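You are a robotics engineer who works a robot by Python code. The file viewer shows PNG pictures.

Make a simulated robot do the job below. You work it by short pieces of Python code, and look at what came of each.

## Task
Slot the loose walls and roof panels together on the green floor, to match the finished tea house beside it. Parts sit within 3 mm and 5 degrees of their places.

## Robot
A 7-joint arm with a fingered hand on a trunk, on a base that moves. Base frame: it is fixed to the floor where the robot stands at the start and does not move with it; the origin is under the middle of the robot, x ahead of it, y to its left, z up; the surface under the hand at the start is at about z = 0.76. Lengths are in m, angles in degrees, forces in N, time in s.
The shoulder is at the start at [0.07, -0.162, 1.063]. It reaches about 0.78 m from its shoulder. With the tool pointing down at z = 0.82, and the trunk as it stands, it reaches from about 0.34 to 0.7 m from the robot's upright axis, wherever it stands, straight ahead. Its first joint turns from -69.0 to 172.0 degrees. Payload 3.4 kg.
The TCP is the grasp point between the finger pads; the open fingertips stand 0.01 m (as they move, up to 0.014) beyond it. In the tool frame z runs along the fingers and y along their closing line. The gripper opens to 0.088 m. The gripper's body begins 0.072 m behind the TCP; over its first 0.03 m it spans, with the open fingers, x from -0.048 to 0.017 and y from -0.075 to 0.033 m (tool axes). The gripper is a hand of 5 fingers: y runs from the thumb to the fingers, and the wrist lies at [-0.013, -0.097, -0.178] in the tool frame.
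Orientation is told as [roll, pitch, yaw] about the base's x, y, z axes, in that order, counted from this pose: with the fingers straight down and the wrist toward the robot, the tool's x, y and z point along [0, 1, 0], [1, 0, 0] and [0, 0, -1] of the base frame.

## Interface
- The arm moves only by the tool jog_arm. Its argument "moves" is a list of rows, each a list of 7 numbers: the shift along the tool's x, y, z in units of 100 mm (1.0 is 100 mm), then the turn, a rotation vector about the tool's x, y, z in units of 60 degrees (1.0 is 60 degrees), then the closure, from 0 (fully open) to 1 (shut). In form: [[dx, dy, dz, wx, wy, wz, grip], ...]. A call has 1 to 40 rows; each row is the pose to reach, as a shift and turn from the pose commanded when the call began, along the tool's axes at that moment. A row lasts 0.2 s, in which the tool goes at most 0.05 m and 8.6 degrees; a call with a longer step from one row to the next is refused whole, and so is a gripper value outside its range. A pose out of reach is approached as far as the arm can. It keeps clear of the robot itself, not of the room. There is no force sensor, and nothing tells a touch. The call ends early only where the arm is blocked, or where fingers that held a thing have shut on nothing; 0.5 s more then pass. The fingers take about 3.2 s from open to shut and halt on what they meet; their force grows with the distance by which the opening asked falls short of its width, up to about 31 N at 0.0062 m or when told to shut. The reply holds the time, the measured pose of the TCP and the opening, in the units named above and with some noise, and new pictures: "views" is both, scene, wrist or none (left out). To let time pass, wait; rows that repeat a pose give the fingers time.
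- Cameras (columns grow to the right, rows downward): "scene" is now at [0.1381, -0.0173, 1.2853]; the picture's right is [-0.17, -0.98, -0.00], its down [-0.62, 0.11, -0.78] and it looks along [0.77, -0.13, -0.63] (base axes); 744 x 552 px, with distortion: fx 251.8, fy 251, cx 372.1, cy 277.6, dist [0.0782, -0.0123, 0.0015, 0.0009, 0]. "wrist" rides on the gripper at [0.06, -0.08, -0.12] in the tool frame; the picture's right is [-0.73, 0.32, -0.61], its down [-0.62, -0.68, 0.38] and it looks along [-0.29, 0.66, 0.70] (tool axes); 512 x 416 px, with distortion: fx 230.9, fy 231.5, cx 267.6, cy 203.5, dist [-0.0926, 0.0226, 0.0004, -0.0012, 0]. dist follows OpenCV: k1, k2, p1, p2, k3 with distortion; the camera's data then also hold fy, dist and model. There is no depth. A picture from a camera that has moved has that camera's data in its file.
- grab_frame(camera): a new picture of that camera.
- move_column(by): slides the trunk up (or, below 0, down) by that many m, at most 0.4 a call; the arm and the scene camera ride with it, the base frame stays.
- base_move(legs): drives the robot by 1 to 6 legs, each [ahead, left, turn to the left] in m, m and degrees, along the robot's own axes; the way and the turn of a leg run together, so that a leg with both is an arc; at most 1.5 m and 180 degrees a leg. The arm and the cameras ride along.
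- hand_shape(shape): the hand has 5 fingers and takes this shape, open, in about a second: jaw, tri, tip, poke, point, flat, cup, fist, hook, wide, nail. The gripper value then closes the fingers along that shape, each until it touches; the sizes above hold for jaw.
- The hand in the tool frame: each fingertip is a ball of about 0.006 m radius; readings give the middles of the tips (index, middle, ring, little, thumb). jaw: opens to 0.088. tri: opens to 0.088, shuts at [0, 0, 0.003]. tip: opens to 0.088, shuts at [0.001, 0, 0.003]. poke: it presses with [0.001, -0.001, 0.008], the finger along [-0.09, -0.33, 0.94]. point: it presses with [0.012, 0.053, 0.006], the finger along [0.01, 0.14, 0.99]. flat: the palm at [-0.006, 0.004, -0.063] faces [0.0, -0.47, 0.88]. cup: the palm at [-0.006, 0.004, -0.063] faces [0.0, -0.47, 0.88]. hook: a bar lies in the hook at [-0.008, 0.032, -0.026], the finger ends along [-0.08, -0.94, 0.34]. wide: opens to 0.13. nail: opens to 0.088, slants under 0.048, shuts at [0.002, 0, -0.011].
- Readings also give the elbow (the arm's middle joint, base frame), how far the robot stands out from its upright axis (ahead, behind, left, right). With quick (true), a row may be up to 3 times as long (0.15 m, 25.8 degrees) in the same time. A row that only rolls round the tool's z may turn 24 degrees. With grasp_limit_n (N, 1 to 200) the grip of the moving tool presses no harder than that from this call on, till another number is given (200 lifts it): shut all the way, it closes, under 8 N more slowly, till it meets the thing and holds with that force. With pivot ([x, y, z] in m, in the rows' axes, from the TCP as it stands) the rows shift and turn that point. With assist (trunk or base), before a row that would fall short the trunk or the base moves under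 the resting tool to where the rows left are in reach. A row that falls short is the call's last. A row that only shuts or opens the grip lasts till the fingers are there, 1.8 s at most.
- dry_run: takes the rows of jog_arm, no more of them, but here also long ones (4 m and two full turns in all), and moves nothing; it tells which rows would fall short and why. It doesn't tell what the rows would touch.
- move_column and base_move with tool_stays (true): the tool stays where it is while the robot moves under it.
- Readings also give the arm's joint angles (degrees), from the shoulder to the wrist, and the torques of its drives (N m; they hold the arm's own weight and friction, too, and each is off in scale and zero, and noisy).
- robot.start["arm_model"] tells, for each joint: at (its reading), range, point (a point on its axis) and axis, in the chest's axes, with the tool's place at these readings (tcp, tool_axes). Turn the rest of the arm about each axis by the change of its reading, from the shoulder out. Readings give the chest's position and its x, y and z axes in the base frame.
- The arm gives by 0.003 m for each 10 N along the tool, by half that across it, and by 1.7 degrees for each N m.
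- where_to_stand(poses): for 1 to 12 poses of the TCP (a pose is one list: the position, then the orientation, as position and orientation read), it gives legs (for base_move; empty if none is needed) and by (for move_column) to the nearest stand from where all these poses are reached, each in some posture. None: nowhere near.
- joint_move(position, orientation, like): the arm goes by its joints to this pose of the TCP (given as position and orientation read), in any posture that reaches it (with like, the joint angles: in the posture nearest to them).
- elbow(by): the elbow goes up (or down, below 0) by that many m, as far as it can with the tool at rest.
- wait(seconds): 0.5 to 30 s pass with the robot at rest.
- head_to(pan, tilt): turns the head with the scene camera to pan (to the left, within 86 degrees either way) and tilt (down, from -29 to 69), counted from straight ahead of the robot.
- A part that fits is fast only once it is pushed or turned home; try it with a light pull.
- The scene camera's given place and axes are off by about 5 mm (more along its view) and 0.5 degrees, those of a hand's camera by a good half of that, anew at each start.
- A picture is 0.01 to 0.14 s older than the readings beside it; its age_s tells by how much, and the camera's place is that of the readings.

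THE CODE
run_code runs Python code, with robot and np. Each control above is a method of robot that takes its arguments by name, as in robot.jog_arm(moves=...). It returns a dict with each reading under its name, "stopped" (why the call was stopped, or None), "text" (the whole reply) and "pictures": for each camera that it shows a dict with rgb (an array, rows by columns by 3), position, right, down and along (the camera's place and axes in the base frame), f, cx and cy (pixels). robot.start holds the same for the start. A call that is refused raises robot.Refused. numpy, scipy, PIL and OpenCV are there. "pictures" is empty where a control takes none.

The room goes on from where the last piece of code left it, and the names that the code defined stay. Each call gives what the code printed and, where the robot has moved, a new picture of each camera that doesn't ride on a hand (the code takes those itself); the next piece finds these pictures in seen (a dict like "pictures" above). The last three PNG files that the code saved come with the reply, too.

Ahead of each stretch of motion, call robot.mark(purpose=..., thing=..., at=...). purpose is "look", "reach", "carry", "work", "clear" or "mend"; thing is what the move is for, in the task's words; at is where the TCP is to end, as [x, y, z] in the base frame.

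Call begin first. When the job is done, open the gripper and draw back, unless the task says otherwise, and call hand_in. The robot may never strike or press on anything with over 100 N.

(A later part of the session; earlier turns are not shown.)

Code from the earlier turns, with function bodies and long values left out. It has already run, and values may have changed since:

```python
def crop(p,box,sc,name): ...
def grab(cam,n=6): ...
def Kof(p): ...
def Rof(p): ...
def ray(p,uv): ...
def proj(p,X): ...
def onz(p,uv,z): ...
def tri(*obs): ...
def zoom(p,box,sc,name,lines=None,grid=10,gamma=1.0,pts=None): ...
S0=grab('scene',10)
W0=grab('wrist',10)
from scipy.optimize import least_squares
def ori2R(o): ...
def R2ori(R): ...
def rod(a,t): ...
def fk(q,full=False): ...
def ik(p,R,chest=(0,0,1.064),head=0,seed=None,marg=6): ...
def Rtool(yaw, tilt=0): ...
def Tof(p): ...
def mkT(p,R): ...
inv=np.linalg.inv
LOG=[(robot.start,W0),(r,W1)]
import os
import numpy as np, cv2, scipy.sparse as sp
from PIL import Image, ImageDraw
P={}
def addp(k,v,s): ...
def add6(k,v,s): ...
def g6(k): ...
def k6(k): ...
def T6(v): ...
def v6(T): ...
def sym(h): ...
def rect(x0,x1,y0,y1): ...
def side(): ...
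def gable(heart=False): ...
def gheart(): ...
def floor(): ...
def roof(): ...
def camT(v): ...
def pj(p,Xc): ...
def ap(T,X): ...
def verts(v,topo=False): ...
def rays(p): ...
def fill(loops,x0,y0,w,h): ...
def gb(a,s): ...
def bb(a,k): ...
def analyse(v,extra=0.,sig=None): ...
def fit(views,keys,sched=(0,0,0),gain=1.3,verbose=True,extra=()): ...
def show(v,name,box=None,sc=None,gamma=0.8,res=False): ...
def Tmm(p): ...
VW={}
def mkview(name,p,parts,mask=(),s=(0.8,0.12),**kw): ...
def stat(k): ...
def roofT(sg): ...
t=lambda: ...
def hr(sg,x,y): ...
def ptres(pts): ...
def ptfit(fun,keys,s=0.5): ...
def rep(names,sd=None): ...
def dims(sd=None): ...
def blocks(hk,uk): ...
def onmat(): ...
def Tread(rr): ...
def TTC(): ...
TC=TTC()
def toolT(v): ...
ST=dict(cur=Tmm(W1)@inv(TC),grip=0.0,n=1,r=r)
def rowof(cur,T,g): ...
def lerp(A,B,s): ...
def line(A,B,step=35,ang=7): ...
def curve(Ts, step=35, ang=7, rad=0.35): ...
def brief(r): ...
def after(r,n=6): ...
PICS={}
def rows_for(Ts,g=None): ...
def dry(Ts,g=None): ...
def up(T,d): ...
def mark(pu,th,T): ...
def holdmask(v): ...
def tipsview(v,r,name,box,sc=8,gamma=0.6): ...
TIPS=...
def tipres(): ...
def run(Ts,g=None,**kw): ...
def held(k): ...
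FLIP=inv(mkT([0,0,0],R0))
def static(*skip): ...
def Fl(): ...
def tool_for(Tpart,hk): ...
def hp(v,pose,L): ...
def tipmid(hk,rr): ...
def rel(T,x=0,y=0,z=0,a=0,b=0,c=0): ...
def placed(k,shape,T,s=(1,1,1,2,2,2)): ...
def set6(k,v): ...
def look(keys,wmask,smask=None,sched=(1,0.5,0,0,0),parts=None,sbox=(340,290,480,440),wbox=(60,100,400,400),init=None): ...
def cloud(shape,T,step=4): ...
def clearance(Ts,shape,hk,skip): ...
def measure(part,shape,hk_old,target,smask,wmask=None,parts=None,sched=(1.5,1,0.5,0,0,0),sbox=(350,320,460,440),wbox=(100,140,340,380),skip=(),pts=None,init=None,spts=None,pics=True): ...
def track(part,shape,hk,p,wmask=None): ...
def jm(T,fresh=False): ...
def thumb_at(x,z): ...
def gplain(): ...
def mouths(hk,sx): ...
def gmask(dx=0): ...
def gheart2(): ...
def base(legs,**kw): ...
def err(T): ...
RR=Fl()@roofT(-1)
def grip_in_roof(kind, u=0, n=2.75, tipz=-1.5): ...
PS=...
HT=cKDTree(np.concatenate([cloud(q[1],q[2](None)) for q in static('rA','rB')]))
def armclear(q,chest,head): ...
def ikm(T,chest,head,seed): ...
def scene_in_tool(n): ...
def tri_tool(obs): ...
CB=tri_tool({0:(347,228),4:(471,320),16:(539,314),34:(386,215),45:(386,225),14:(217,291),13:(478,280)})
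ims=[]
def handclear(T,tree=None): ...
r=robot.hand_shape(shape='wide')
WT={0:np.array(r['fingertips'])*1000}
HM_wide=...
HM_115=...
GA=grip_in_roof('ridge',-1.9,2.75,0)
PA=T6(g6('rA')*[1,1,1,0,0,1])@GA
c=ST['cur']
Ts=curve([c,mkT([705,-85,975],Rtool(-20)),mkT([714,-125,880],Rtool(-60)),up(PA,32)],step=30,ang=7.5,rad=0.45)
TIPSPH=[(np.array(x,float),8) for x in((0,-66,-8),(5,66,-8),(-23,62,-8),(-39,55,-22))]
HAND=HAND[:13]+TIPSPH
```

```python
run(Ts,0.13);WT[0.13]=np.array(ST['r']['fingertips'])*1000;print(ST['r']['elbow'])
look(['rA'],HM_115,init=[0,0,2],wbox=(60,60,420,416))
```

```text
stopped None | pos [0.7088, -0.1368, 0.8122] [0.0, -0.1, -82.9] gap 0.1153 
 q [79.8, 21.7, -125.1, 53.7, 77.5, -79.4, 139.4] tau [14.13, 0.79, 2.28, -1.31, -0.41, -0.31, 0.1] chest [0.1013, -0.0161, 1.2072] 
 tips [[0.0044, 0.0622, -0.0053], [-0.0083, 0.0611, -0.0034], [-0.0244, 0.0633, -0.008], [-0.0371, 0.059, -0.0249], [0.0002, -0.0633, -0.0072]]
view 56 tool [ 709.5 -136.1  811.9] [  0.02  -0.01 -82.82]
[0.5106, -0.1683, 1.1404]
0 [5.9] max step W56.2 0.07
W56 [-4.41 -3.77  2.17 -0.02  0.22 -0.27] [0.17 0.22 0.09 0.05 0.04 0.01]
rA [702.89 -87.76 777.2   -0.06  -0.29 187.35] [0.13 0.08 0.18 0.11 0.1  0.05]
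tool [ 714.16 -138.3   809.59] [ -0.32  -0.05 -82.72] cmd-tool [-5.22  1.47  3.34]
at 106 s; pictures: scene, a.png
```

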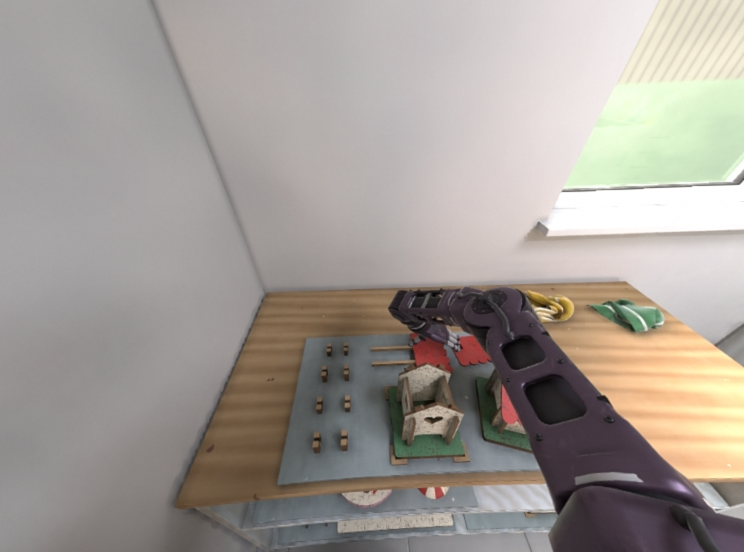

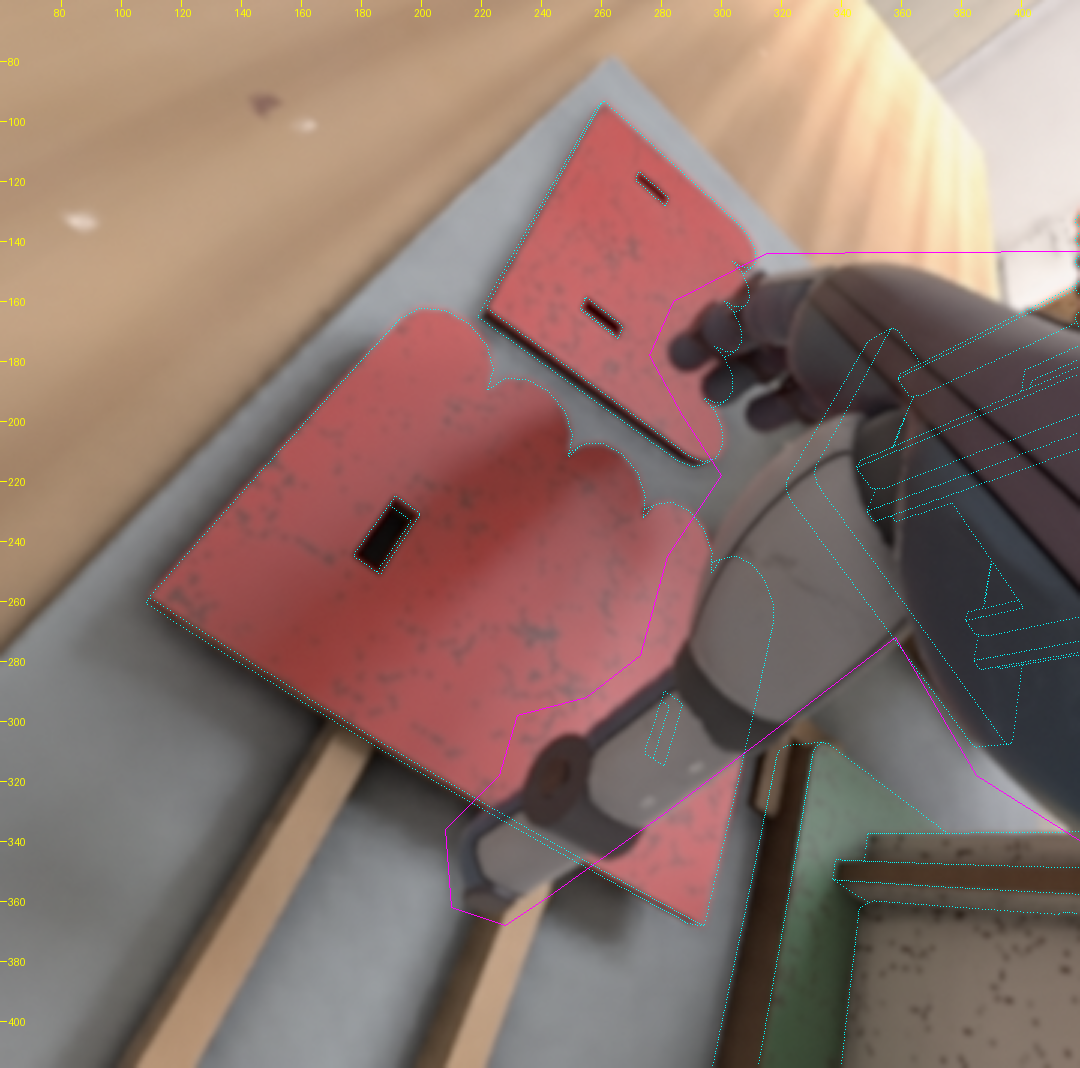

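```python
vv=[VW[k] for k in('W1','W4','W16','W34','W45','W53','W55','W56')]
ks=sum([k6(k) for k in('W56','W55','rA','rB')],[])+['Lr','Wr','rs','rw','rl','rd','tr','rgap','rup']
sd=fit(vv,ks,sched=(0,0,0,0),gain=1.2);rep(['W56','rA','rB'],sd);print({k:(round(float(P[k]),2),round(float(sd[k]),2)) for k in ks if '.' not in k},P['gtd'],P['gtl'],P['gth'],P['gtc'])
ST['cur']=toolT(VW['W56'])
tipsview(VW['W56'],ST['r'],'a.png',(190,150,340,380),5)
show(VW['W56'],'b.png',box=(100,150,310,380),sc=5)
```

```text
0 [6.6, 8.2, 7.6, 6.8, 6.6, 7.3, 8.0, 5.9] max step rB.2 0.52
0 [6.6, 8.2, 7.5, 6.8, 6.6, 7.3, 7.9, 5.9] max step rB.2 0.23
0 [6.6, 8.2, 7.5, 6.8, 6.6, 7.3, 7.9, 5.8] max step rB.2 0.1
0 [6.6, 8.2, 7.5, 6.8, 6.6, 7.3, 7.9, 5.8] max step rl 0.03
W56 [-4.11 -3.87  1.99  0.01  0.16 -0.19] [0.17 0.14 0.09 0.03 0.04 0.02]
rA [703.05 -87.75 777.58  -0.11  -0.07 187.35] [0.06 0.05 0.09 0.07 0.05 0.03]
rB [ 791.   -266.67  765.7    -0.13   -0.14  104.55] [0.1  0.19 0.21 0.09 0.05 0.07]
{'Lr': (142.18, 0.03), 'Wr': (98.7, 0.05), 'rs': (14.04, 0.14), 'rw': (6.87, 0.07), 'rl': (16.62, 0.09), 'rd': (36.14, 0.05), 'tr': (5.44, 0.04), 'rgap': (0.39, 0.03), 'rup': (0.63, 0.04)} 36.50786587910886 15.741615308330056 10.323754690414447 1.4602729118625941
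at 106 s; pictures: a.png, b.png
```

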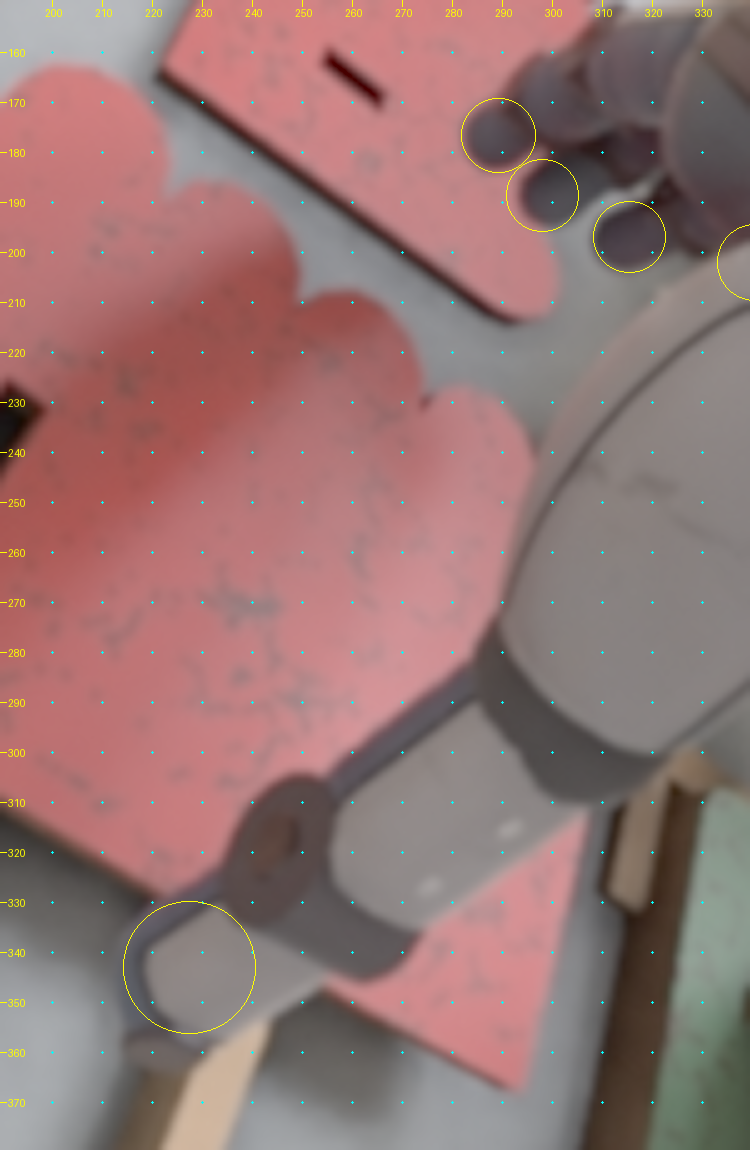

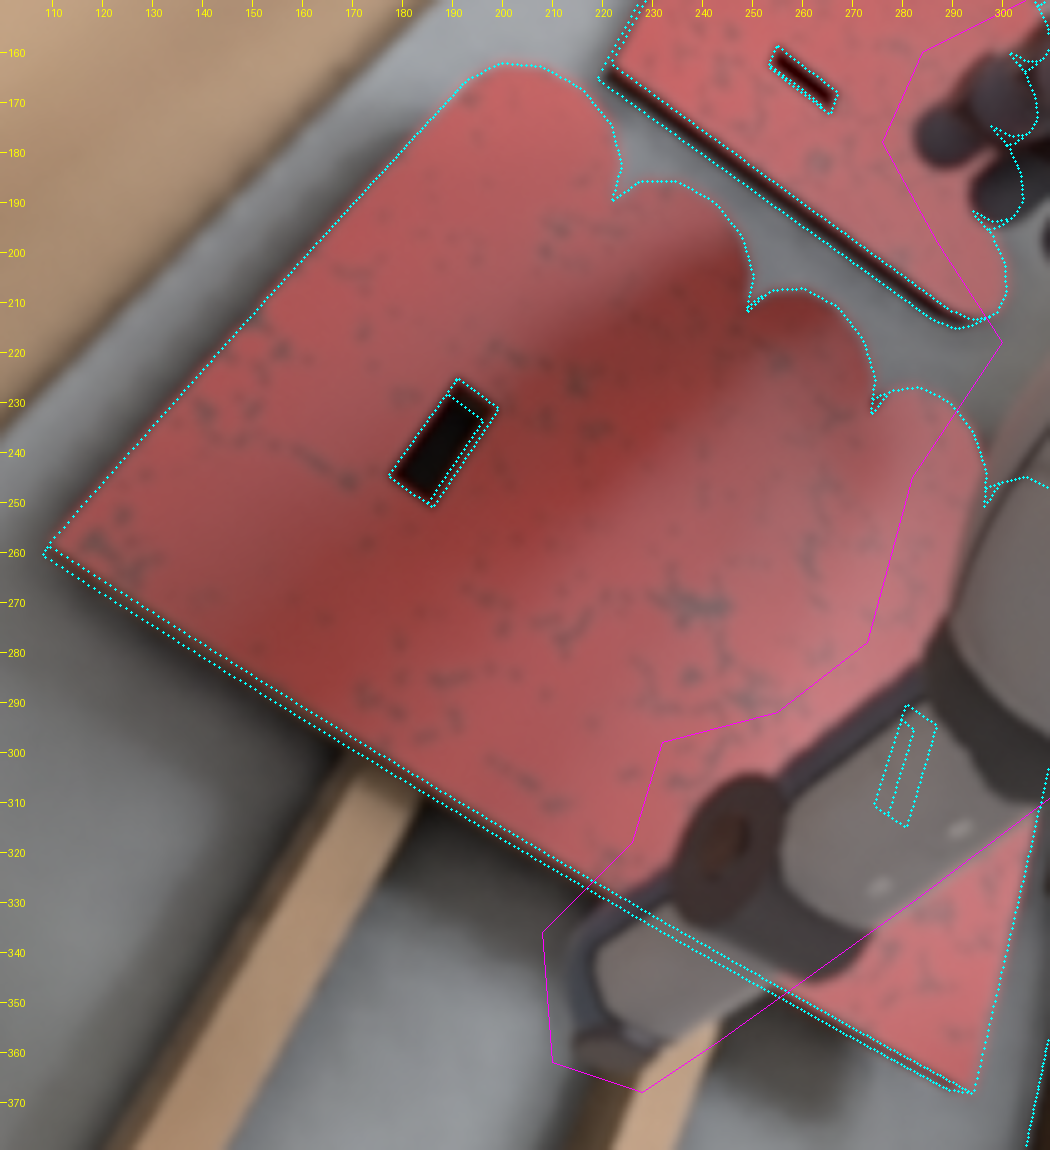

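```python
GA=grip_in_roof('ridge',-1.9,0.6,0);GA[1,3]-=0.6;PA=T6(g6('rA')*[1,1,1,0,0,1])@GA
Ts=curve([ST['cur'],up(PA,16),PA],step=12)
run(Ts+[PA,PA],[0.13]*len(Ts)+[1,1])
HM_100=[(270,186),(278,168),(315,146),(512,143),(512,416),(420,416),(420,340),(385,318),(358,270),(310,301),(276,325),(240,346),(226,350),(211,344),(211,320),(228,305),(234,288),(255,285),(270,273),(280,248),(298,220),(283,205)]
add6('hA',v6(inv(PA)@T6(g6('rA'))@inv(FLIP)),[4]*6);print(g6('hA'))
hk=measure('rA',roof,'hA',T6(g6('rA')),None,wmask=HM_100,wbox=(90,110,370,380))
def tips_in(hk): print('tips in part frame\n',np.round(ap(inv(T6(g6(hk))@FLIP),np.array(ST['r']['fingertips'])*1000),1))
tips_in(hk)
```

```text
stopped None | pos [0.7081, -0.1324, 0.7825] [0.1, 0.2, -82.7] gap 0.0803 
 q [75.1, 19.1, -124.2, 47.4, 76.6, -76.7, 138.0] tau [12.07, 2.0, 1.49, -1.4, -0.27, -0.37, 0.04] chest [0.1015, -0.0153, 1.2078] 
 tips [[0.0062, 0.0486, 0.0032], [-0.012, 0.0508, 0.0037], [-0.022, 0.0474, -0.0003], [-0.0364, 0.0439, -0.0142], [0.0001, -0.0511, 0.0007]]
view 57 tool [ 705.8 -132.5  783. ] [  0.25   0.43 -82.85]
[ -1.9    -48.7502   0.6     -0.0673  -0.106   90.0001]
0 [10.3] max step h57_.2 0.13
W57 [-5.13 -3.98  2.08  0.2   0.07 -0.08] [0.11 0.19 0.09 0.04 0.03 0.01]
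h57_ [ -3.04 -47.66   3.6   -0.31   2.32  91.09] [0.06 0.08 0.23 0.13 0.17 0.06]
part vs target [ 0.26 -0.03 -0.77  2.16 -0.02 -1.16] cmd-tool [-5.92  0.34  1.04]
tips in part frame
 [[-11.1  96.   -3.4]
 [  7.1  98.5  -4.1]
 [ 17.1  95.5  -0.1]
 [ 31.7  92.8  13.9]
 [ -3.1  -3.4   3.1]]
at 109 s; pictures: scene, a.png
```

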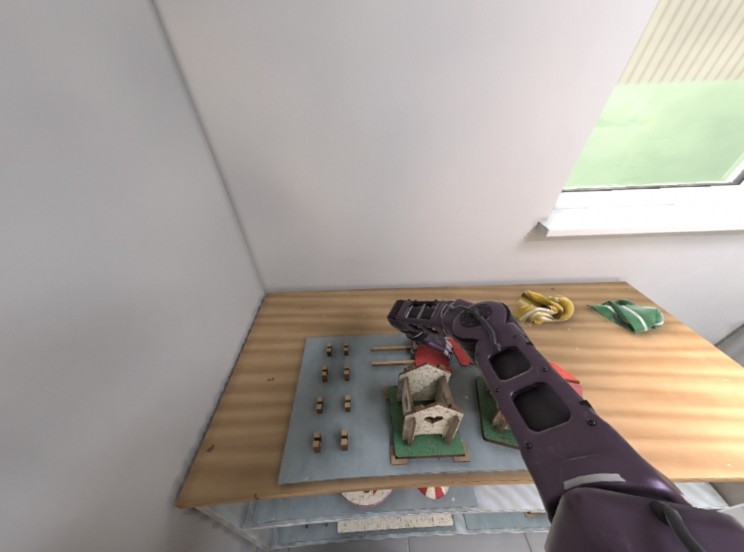

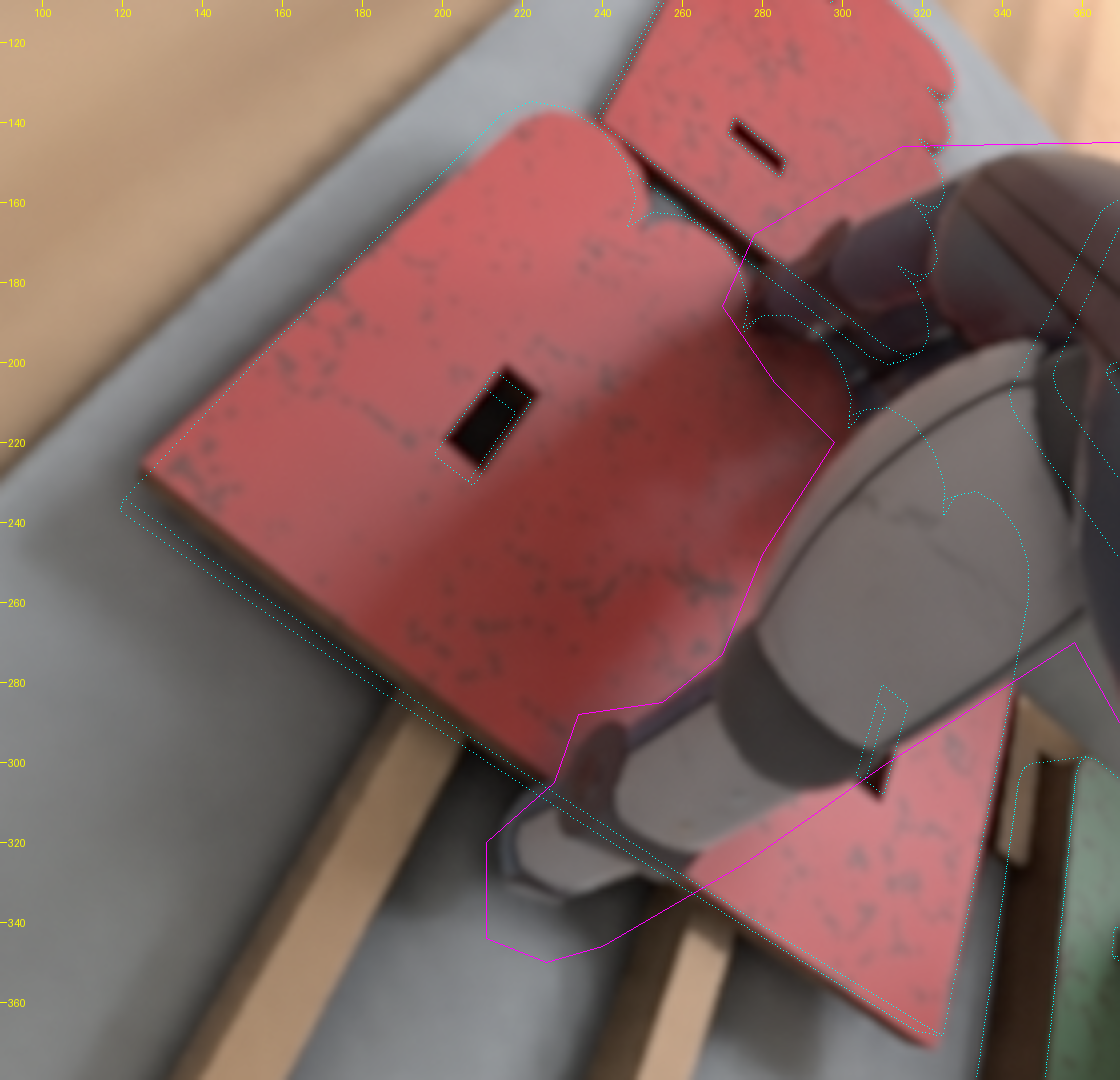

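```python
HM_88=[(268,186),(276,172),(300,160),(335,143),(512,143),(512,416),(420,416),(420,340),(385,318),(358,268),(310,301),(295,309),(262,326),(234,340),(212,334),(211,312),(228,300),(236,284),(255,283),(268,270),(278,250),(298,220),(284,203)]
L2=P['Lr']/2;tr=P['tr']
hk=measure('rA',roof,'hA',T6(g6('rA')),None,wmask=HM_88,wbox=(90,110,370,380),pts=[((-L2,0,tr),(123,226.5)),((L2,0,tr),(323,370.5)),((-P['gs'],P['rd'],tr),(212.7,213.6)),((-P['gs']-3.4,P['rd']+8.3,tr),(215.5,200.3)),((-P['gs']+3.4,P['rd']-8.3,tr),(209.7,227))],sched=(2,1.5,1,0.5,0,0,0))
tips_in(hk)
```

```text
rms px 0.2353606044451016 max 0.6121764295995717
0 [7.0] max step W57.2 0.03
W57 [-5.08 -3.98  2.05  0.2   0.05 -0.08] [0.11 0.18 0.09 0.04 0.03 0.01]
h57_ [ -1.65 -47.01   3.32  -0.46   1.23  93.85] [0.03 0.05 0.13 0.08 0.1  0.03]
part vs target [-1.13  0.62 -0.45  1.05 -0.17 -3.91] cmd-tool [-5.93  0.33  1.01]
tips in part frame
 [[-14.3  94.8  -1.8]
 [  3.7  98.3  -2.5]
 [ 14.   95.6   1.5]
 [ 28.7  93.4  15.3]
 [ -1.5  -4.1   2.7]]
at 109 s; pictures: a.png
```

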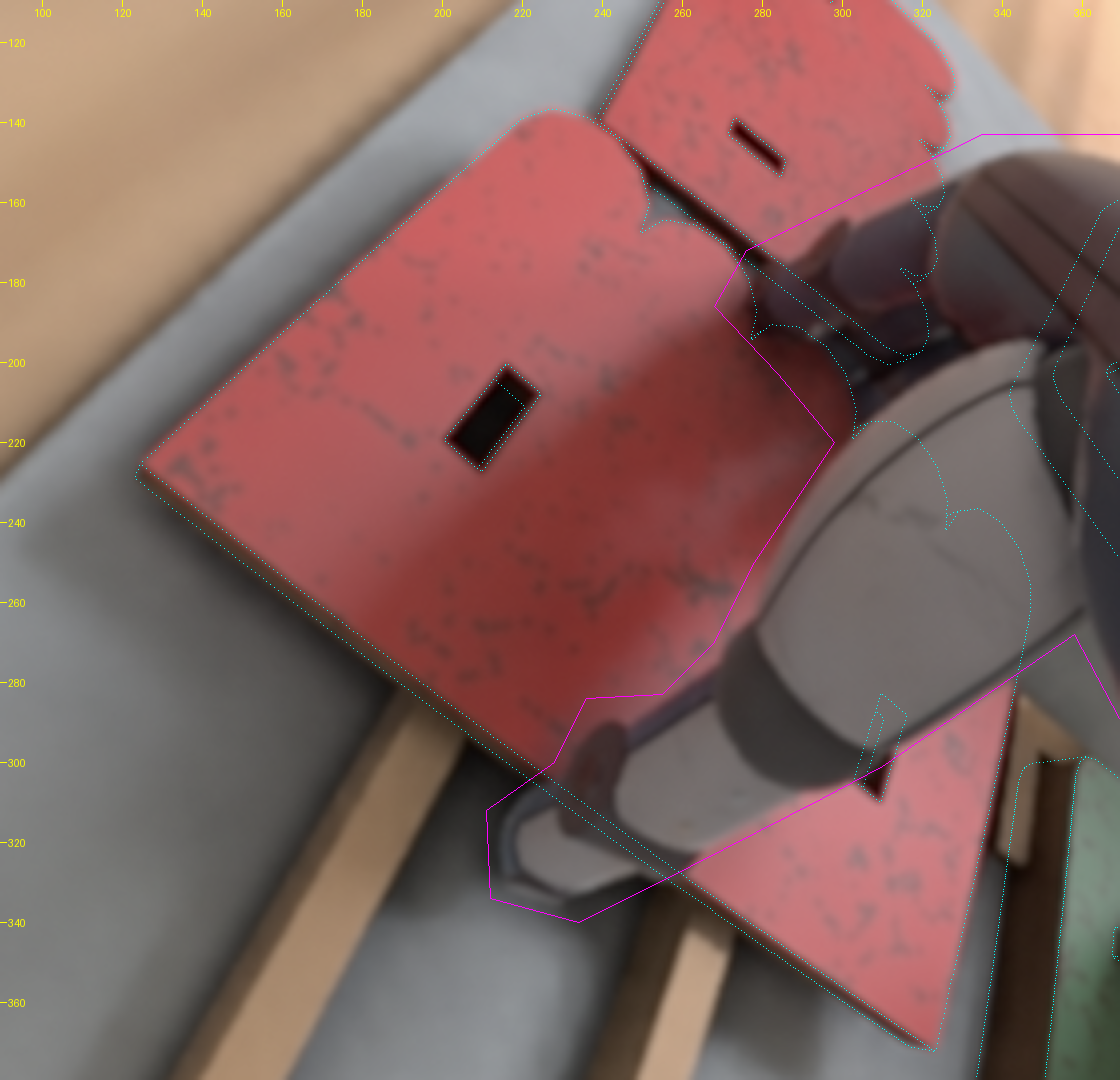

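```python
addp('rup',0.0,0.3);P['rgap']=P['gtd']-P['rd']
RL=Fl()@T6([0.1,0,0,0,0,0])@roofT(1);RR=Fl()@T6([0.1,0,0,0,0,0])@roofT(-1)
mark('carry','first roof panel',tool_for(RL,hk))
c=ST['cur']
run([up(c,8),up(c,16),up(c,26)])
hk=measure('rA',roof,hk,T6(g6('rA')),None,wmask=HM_88,wbox=(90,110,370,380),sched=(2,1.5,1,0.5,0,0,0));tips_in(hk)
c=ST['cur'];H=tool_for(rel(RL,0,0,26),hk)
Ts=curve([c,mkT([716,-120,880],Rtool(-55)),mkT([690,-60,985],Rtool(-5)),mkT([580,-5,1000],Rtool(60,-18)),tool_for(rel(RL,0,0,70),hk),H],step=25,ang=7.5,rad=0.45)
clearance(Ts,roof,hk,['rA']);print([int(handclear(T).min()) for T in Ts]);print(len(Ts));dry(Ts+[tool_for(RL,hk)])
```

```text
stopped None | pos [0.7077, -0.1358, 0.8126] [0.5, 0.8, -82.7] gap 0.0321 
 q [80.4, 22.2, -125.9, 55.0, 78.2, -78.3, 140.1] tau [8.21, -1.41, 2.7, 0.78, 0.48, 0.87, 0.02] chest [0.1001, -0.0167, 1.2082] 
 tips [[0.0053, 0.0249, 0.0033], [-0.0102, 0.0274, 0.0026], [-0.023, 0.0359, 0.0019], [-0.0356, 0.0272, -0.0107], [0.0001, -0.0091, -0.0011]]
view 58 tool [ 705.5 -135.6  813. ] [  0.46   0.87 -82.88]
0 [7.2] max step h58_.2 0.77
W58 [-3.94 -3.45  1.74  0.31 -0.16  0.12] [0.17 0.35 0.11 0.07 0.04 0.02]
h58_ [ -3.68 -41.79  15.79  -3.14   6.48  95.51] [0.16 0.24 0.48 0.32 0.35 0.14]
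part vs target [ 1.74  8.46 17.82  5.8  -2.36 -5.91] cmd-tool [-5.21  3.41 -3.46]
tips in part frame
 [[-15.   66.5   5.9]
 [  0.1  70.5   5.3]
 [ 12.   80.2   4.2]
 [ 26.1  74.3  16.8]
 [ -6.2  33.9  13.5]]
[(43, 'pR'), (42, 'pR'), (39, 'pR'), (36, 'pR'), (35, 'pR'), (35, 'pR'), (41, 'pR'), (51, 'pF'), (56, 'pF'), (61, 'pF'), (66, 'pF'), (67, 'pF'), (65, 'pF'), (64, 'pF'), (62, 'pF'), (61, 'pF'), (62, 'pF'), (64, 'pF'), (66, 'pF'), (67, 'pF'), (67, 'pF'), (66, 'pF'), (64, 'pF'), (61, 'pF'), (56, 'pF'), (40, 'pF'), (16, 'pF')]
[72, 77, 83, 87, 79, 73, 72, 69, 66, 66, 66, 66, 67, 69, 71, 74, 78, 81, 84, 87, 90, 92, 92, 86, 81, 68, 49]
27
would fall short: row 26, 27, 28 (row 26: joint 3, 7 at its end (1 is at the shoulder); short by 0.011 m and 185.0 degrees; another posture of the arm reaches the last pose; with assist the robot looks for a place from which the rows are in reach)
fingertips at the last pose, as now bent (base frame): [[0.5, -0.039, 0.9], [0.514, -0.034, 0.897], [0.525, -0.024, 0.891], [0.539, -0.02, 0.904], [0.511, -0.059, 0.925]]
at 110 s; pictures: scene, a.png
```

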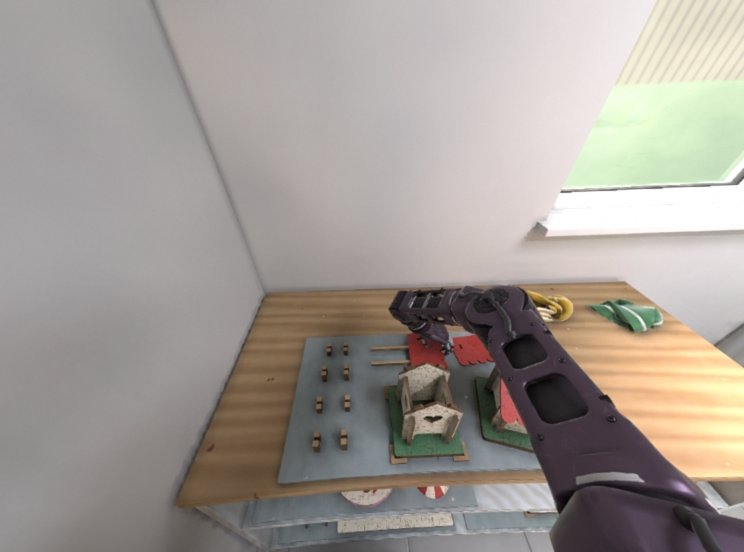

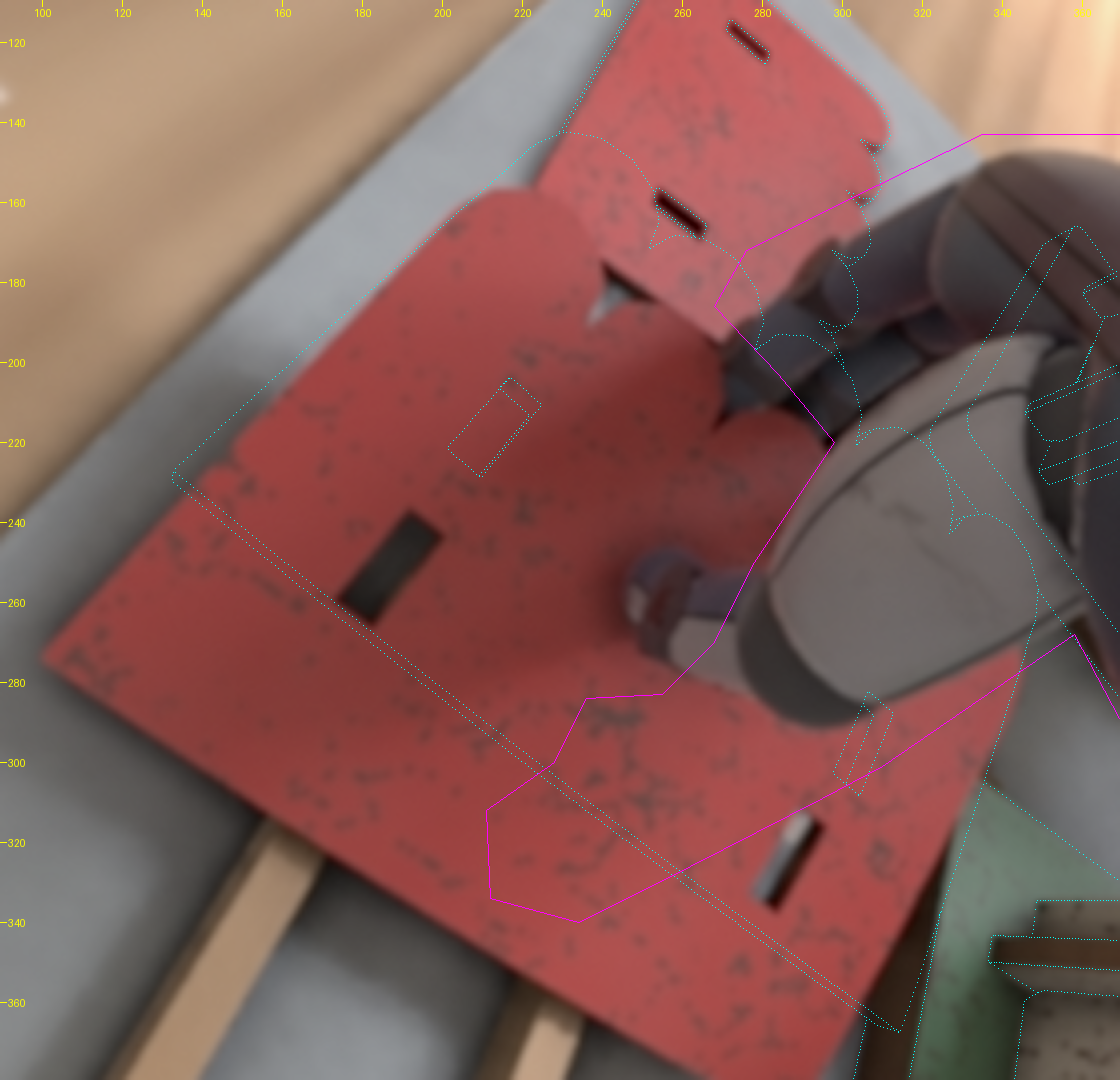

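```python
w=grab('wrist',6);zoom(w,(80,130,380,416),4,'b.png',gamma=0.7,grid=20)
ST['W']=w
HM_x=[(266,205),(270,190),(300,160),(335,143),(512,143),(512,416),(420,416),(420,340),(385,318),(358,268),(310,294),(285,296),(255,280),(241,262),(248,244),(278,246),(290,224),(270,220)]
hk=measure('rA',roof,'hA',T6(g6('rA')),None,wmask=HM_x,wbox=(80,130,380,416),pts=[((-L2,0,tr),(99,274)),((-P['gs'],P['rd'],tr),(187,251.5)),((-P['gs']-3.4,P['rd']+8.3,tr),(191.5,236.5)),((-P['gs']+3.4,P['rd']-8.3,tr),(182.5,266)),((P['gs'],P['rd'],tr),(286.5,324.5))],sched=(2,1.5,1,0.5,0,0,0));tips_in(hk)
```

```text
rms px 0.4354785570601623 max 0.7701202563709444
0 [8.1] max step h58_.2 0.15
W58 [-3.89 -3.43  1.73  0.31 -0.17  0.12] [0.16 0.28 0.1  0.06 0.04 0.02]
h58_ [ -5.63 -64.71  23.34   0.61   2.46  92.21] [0.04 0.07 0.27 0.14 0.32 0.04]
part vs target [  3.6  -14.56  10.51   1.81   1.4   -2.27] cmd-tool [-5.18  3.41 -3.48]
tips in part frame
 [[-14.6  89.9  16.1]
 [  0.8  93.   16.8]
 [ 13.3 102.   17.2]
 [ 26.1  94.4  30.3]
 [ -8.1  56.3  22. ]]
at 110 s; pictures: b.png, a.png
```

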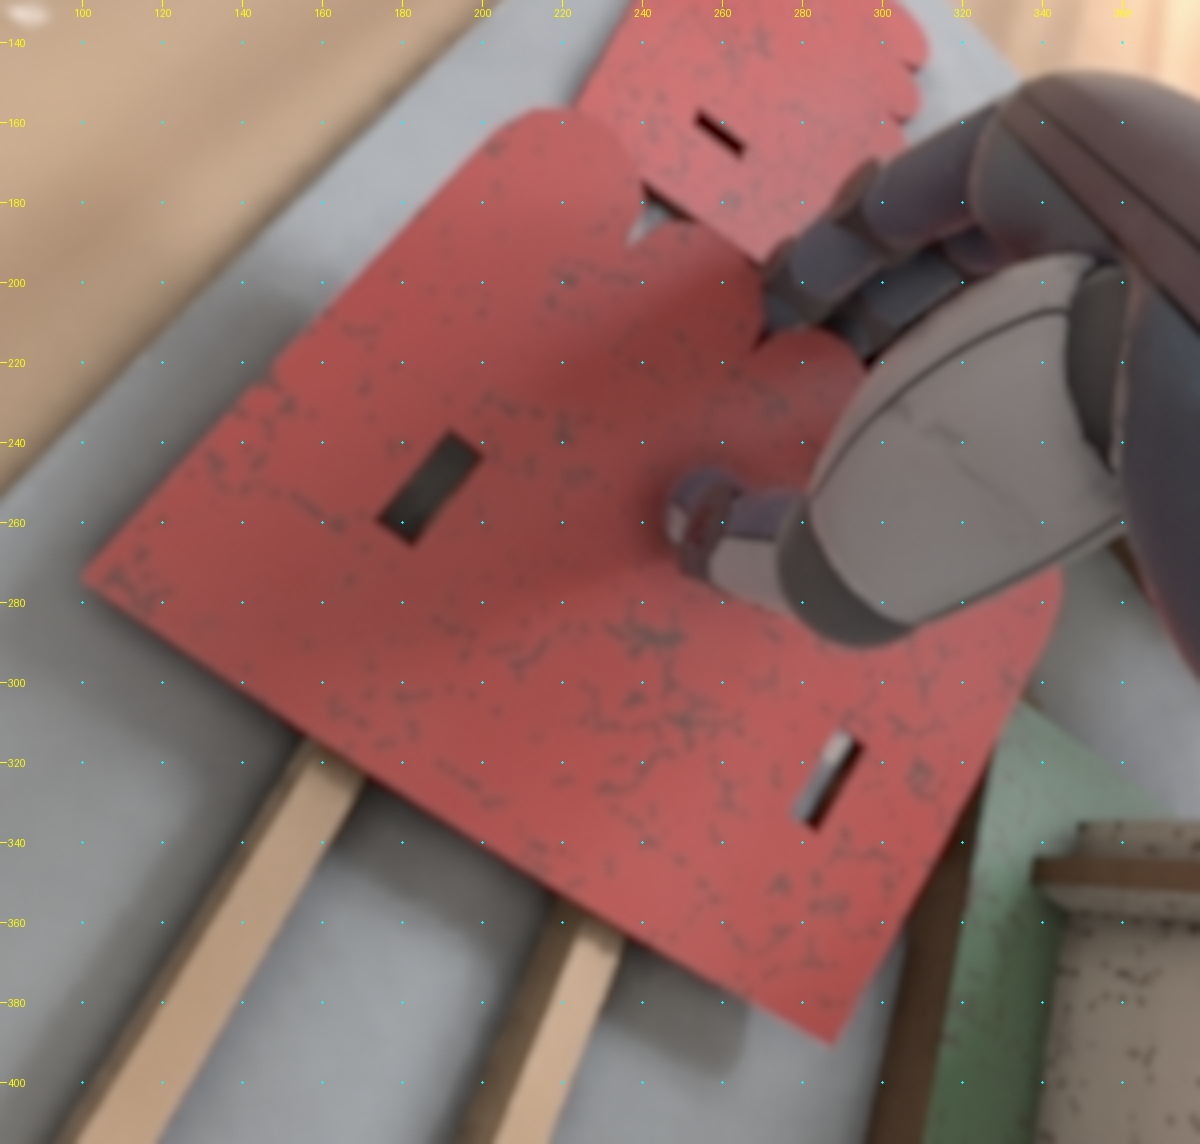

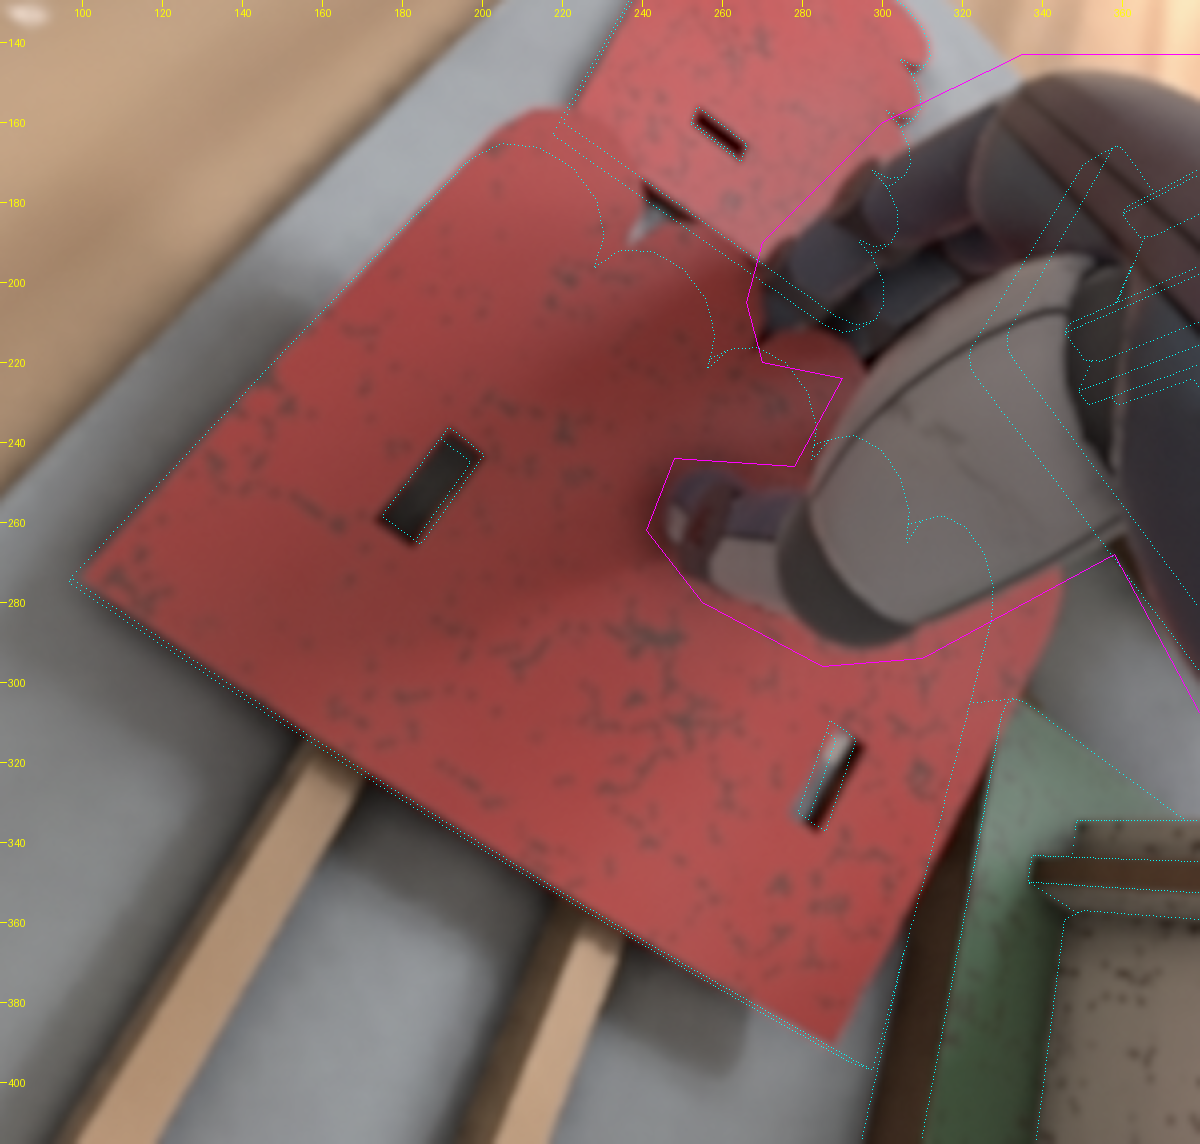

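```python
add6('hA2',g6('hA')+[0,-15,30,0,20,0],[4]*6)
hk=measure('rA',roof,'hA2',T6(g6('rA')),None,wmask=HM_x,wbox=(80,130,380,416),pts=[((-L2,0,tr),(99,274)),((L2,0,tr),(288,392)),((-42.6,86,tr),(236,191)),((-P['gs'],P['rd'],tr),(187,251.5)),((-P['gs']-3.4,P['rd']+8.3,tr),(191.5,236.5)),((-P['gs']+3.4,P['rd']-8.3,tr),(182.5,266)),((P['gs'],P['rd'],tr),(286.5,324.5))],sched=(2,1.5,1,0.5,0,0,0));tips_in(hk)
```

```text
rms px 0.20733150666596858 max 0.3687032776590513
0 [6.0] max step W58.2 0.02
W58 [-3.85 -3.81  1.63  0.24 -0.17  0.13] [0.16 0.26 0.09 0.05 0.04 0.01]
h58_ [ -5.93 -61.07  34.93  -0.76  21.37  92.42] [0.04 0.04 0.13 0.08 0.13 0.04]
part vs target [  3.56 -11.02  -0.88  20.67   0.06  -2.81] cmd-tool [-5.32  3.45 -3.66]
tips in part frame
 [[-14.9  91.1  -1.5]
 [  0.5  94.3  -2.2]
 [ 12.9 102.9  -5. ]
 [ 26.   99.9   9.6]
 [ -8.   61.2  14.8]]
at 110 s; pictures: a.png
```

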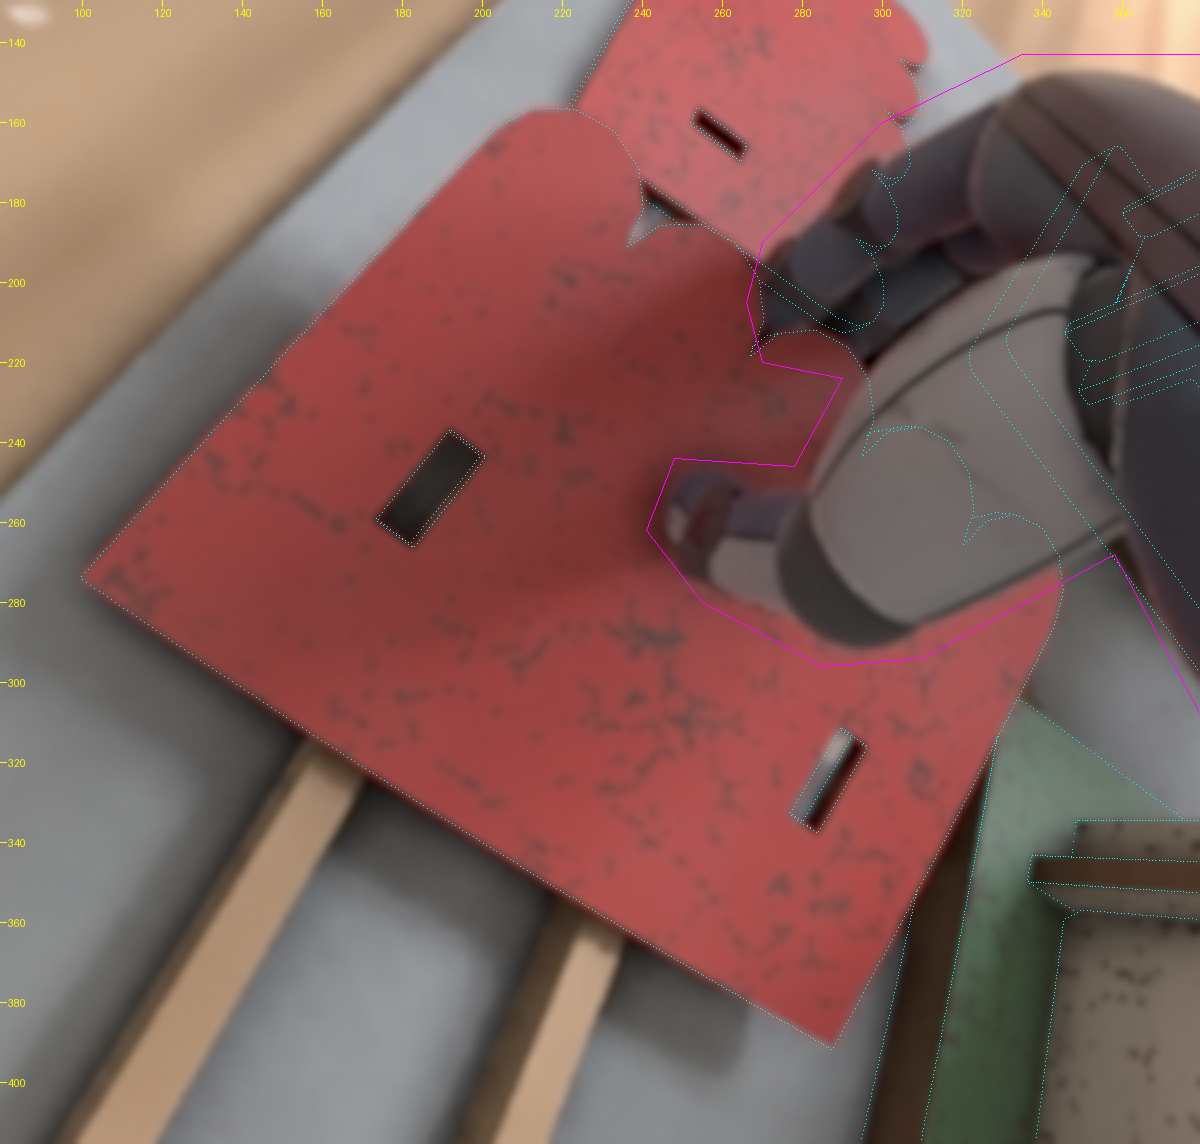

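```python
res=[]
for n in list(range(5,12))+list(range(15,29))+list(range(33,41))+list(range(44,53)):
    k='h%d_'%n
    if k+'.0' in P: 
        x=ap(inv(T6(g6(k))@FLIP),np.array(PICS[n][2]['fingertips'])*1000)[:,0];res.append((x[0],x[1],x[4]))
res=np.array(res);print(res.mean(0),res.std(0))
print(v6(inv(TC)@TTC()),len(LOG))
r5=PICS[56][2];r14=PICS[14][2];r55=PICS[55][2]
TIPS2=TIPS+[(r5['fingertips'][0],(288.6,176.8),.7),(r5['fingertips'][1],(299.6,188),.7),(r5['fingertips'][2],(314.5,197),.7),(r5['fingertips'][4],(226.5,345),2),(r14['fingertips'][0],(264.8,210.5),.7),(r14['fingertips'][1],(279.3,222),.7),(r55['fingertips'][0],(294.3,169.3),.7),(r55['fingertips'][1],(303,183.5),.7),(r55['fingertips'][2],(310.3,206.5),.7)]
C=TC@T6(g6('wrist'));print(C[:3,3])
def f(d):
    C2=C.copy();C2[:3,3]+=d
    return np.concatenate([(pj(W0,ap(inv(C2),np.array([x])*1000))[0]-u)/np.hypot(s,1) for x,u,s in TIPS2])
o=least_squares(f,np.zeros(3));print(o.x,np.sqrt(np.diag(inv(o.jac.T@o.jac))),np.round(o.fun,1))
```

```text
[ 5.2092  5.796  -6.8281] [0.6949 0.6833 0.5764]
[ 0.8571 -0.6703 -0.2254 -0.1007 -0.061  -0.0059] 59
[  57.6654  -81.7237 -116.5732]
[ 0.5991  0.3348 -1.4998] [0.4899 0.7701 0.8212] [-1.3  2.6 -1.3  1.7  2.  -2.4  0.7  1.8 -0.7  0.6 -1.1  0.9  0.7 -0.2 -0.2  1.1 -2.   1.7 -0.   1.   0.  -0.4 -0.4  0.6 -1.2  0.3  1.4 -0.7  0.7
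 -1.5  3.5 -8.2]
at 110 s; pictures: none, as the robot has not moved
```

```python
TIPOFF=np.array([-0.5,-0.3,1.5])
def tips_in(hk): print('tips in part frame\n',np.round(ap(inv(T6(g6(hk))@FLIP),np.array(ST['r']['fingertips'])*1000+TIPOFF),1))
act=ST['cur'].copy();ST['cur'][:3,3]+=[0.5,3.1,-4.6]
def tipz(y): return np.interp(y,[25,41,49.5,55,62,69.5],[3.2,3.5,2.7,0,-4.4,-10.3])
Ts=[];gs=[]
for sep,th in[(54,20.7),(61,20.7),(68,20),(75,19),(82,17.5),(89,16),(96,14.5),(103,13),(110,12),(117,10.5),(124,8),(124,5),(124,2.5),(124,0.3)]:
    dy=92*(np.cos(np.radians(th))-np.cos(np.radians(20.7)))-(sep/2-26)-1;dz=92*(np.sin(np.radians(20.7))-np.sin(np.radians(th)))-(tipz(sep/2)-3.2)
    T=mkT(act[:3,3]+Rtool(-82.7)@[0,dy,dz],Rtool(-82.7));Ts.append(T);gs.append(1-(sep-12)/130)
print(np.round([T[:3,3] for T in Ts],1));mark('mend','first roof panel',Ts[-1]);dry(Ts,gs)
run([ST['cur']]+Ts,[gs[0]]+gs)
g=v6(held(hk)(VW['W58']));add6('rA',[g[0],g[1],777.5,0,0,g[5]],[10,10,1,2,1,5])
look(['rA'],HM_115,init=[-4.5,-3.9,2],wbox=(60,60,420,416),sched=(3,3,2,2,1,0.5,0,0))
def tips_w(k): print('tips in part frame\n',np.round(ap(inv(T6(g6(k)))@ST['cur'],np.array(ST['r']['fingertips'])*1000+TIPOFF),1))
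tips_w('rA')
```

```text
[[ 711.1 -135.7  810.9]
 [ 710.6 -132.2  811. ]
 [ 710.2 -129.1  810. ]
 [ 709.8 -126.2  808.6]
 [ 709.5 -123.4  806.4]
 [ 709.1 -120.6  803.7]
 [ 708.8 -117.8  801.1]
 [ 708.4 -114.9  797.6]
 [ 708.  -111.8  794.3]
 [ 707.6 -108.8  789.8]
 [ 707.2 -105.9  783.6]
 [ 707.3 -106.5  778.8]
 [ 707.3 -106.7  774.8]
 [ 707.4 -106.8  771.3]]
every row is in reach
fingertips at the last pose, as now bent (base frame): [[0.71, -0.132, 0.767], [0.696, -0.137, 0.768], [0.684, -0.146, 0.771], [0.67, -0.14, 0.783], [0.701, -0.099, 0.772]]
stopped None | pos [0.7024, -0.1077, 0.7703] [-0.5, -0.3, -82.8] gap 0.1114 
 q [72.3, 13.3, -124.1, 40.0, 78.0, -77.6, 136.5] tau [13.91, 1.43, 1.42, -1.44, -0.35, -0.43, 0.12] chest [0.1011, -0.016, 1.208] 
 tips [[0.0052, 0.0605, -0.0053], [-0.0092, 0.062, -0.0033], [-0.0231, 0.0614, -0.0072], [-0.0357, 0.0573, -0.0231], [0.0003, -0.0617, -0.0058]]
view 59 tool [ 703.2 -106.3  770. ] [ -0.47  -0.34 -82.83]
0 [7.1] max step rA.1 0.4
W59 [-2.24 -3.24  2.48  0.26 -0.19 -0.05] [0.08 0.12 0.13 0.03 0.02 0.01]
rA [ 698.75  -74.83  777.89   -0.14    0.77 -177.13] [0.12 0.26 0.25 0.18 0.19 0.11]
tool [ 707.3  -109.35  768.06] [ -0.29  -0.4  -82.56] cmd-tool [-6.08  2.34  3.78]
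tips in part frame
 [[-16.2  94.5  -5.6]
 [ -2.   97.2  -7.3]
 [ 11.9  97.6  -3.2]
 [ 24.5  94.4  12.9]
 [ -1.6 -26.9  -6.1]]
at 114 s; pictures: scene, a.png
```

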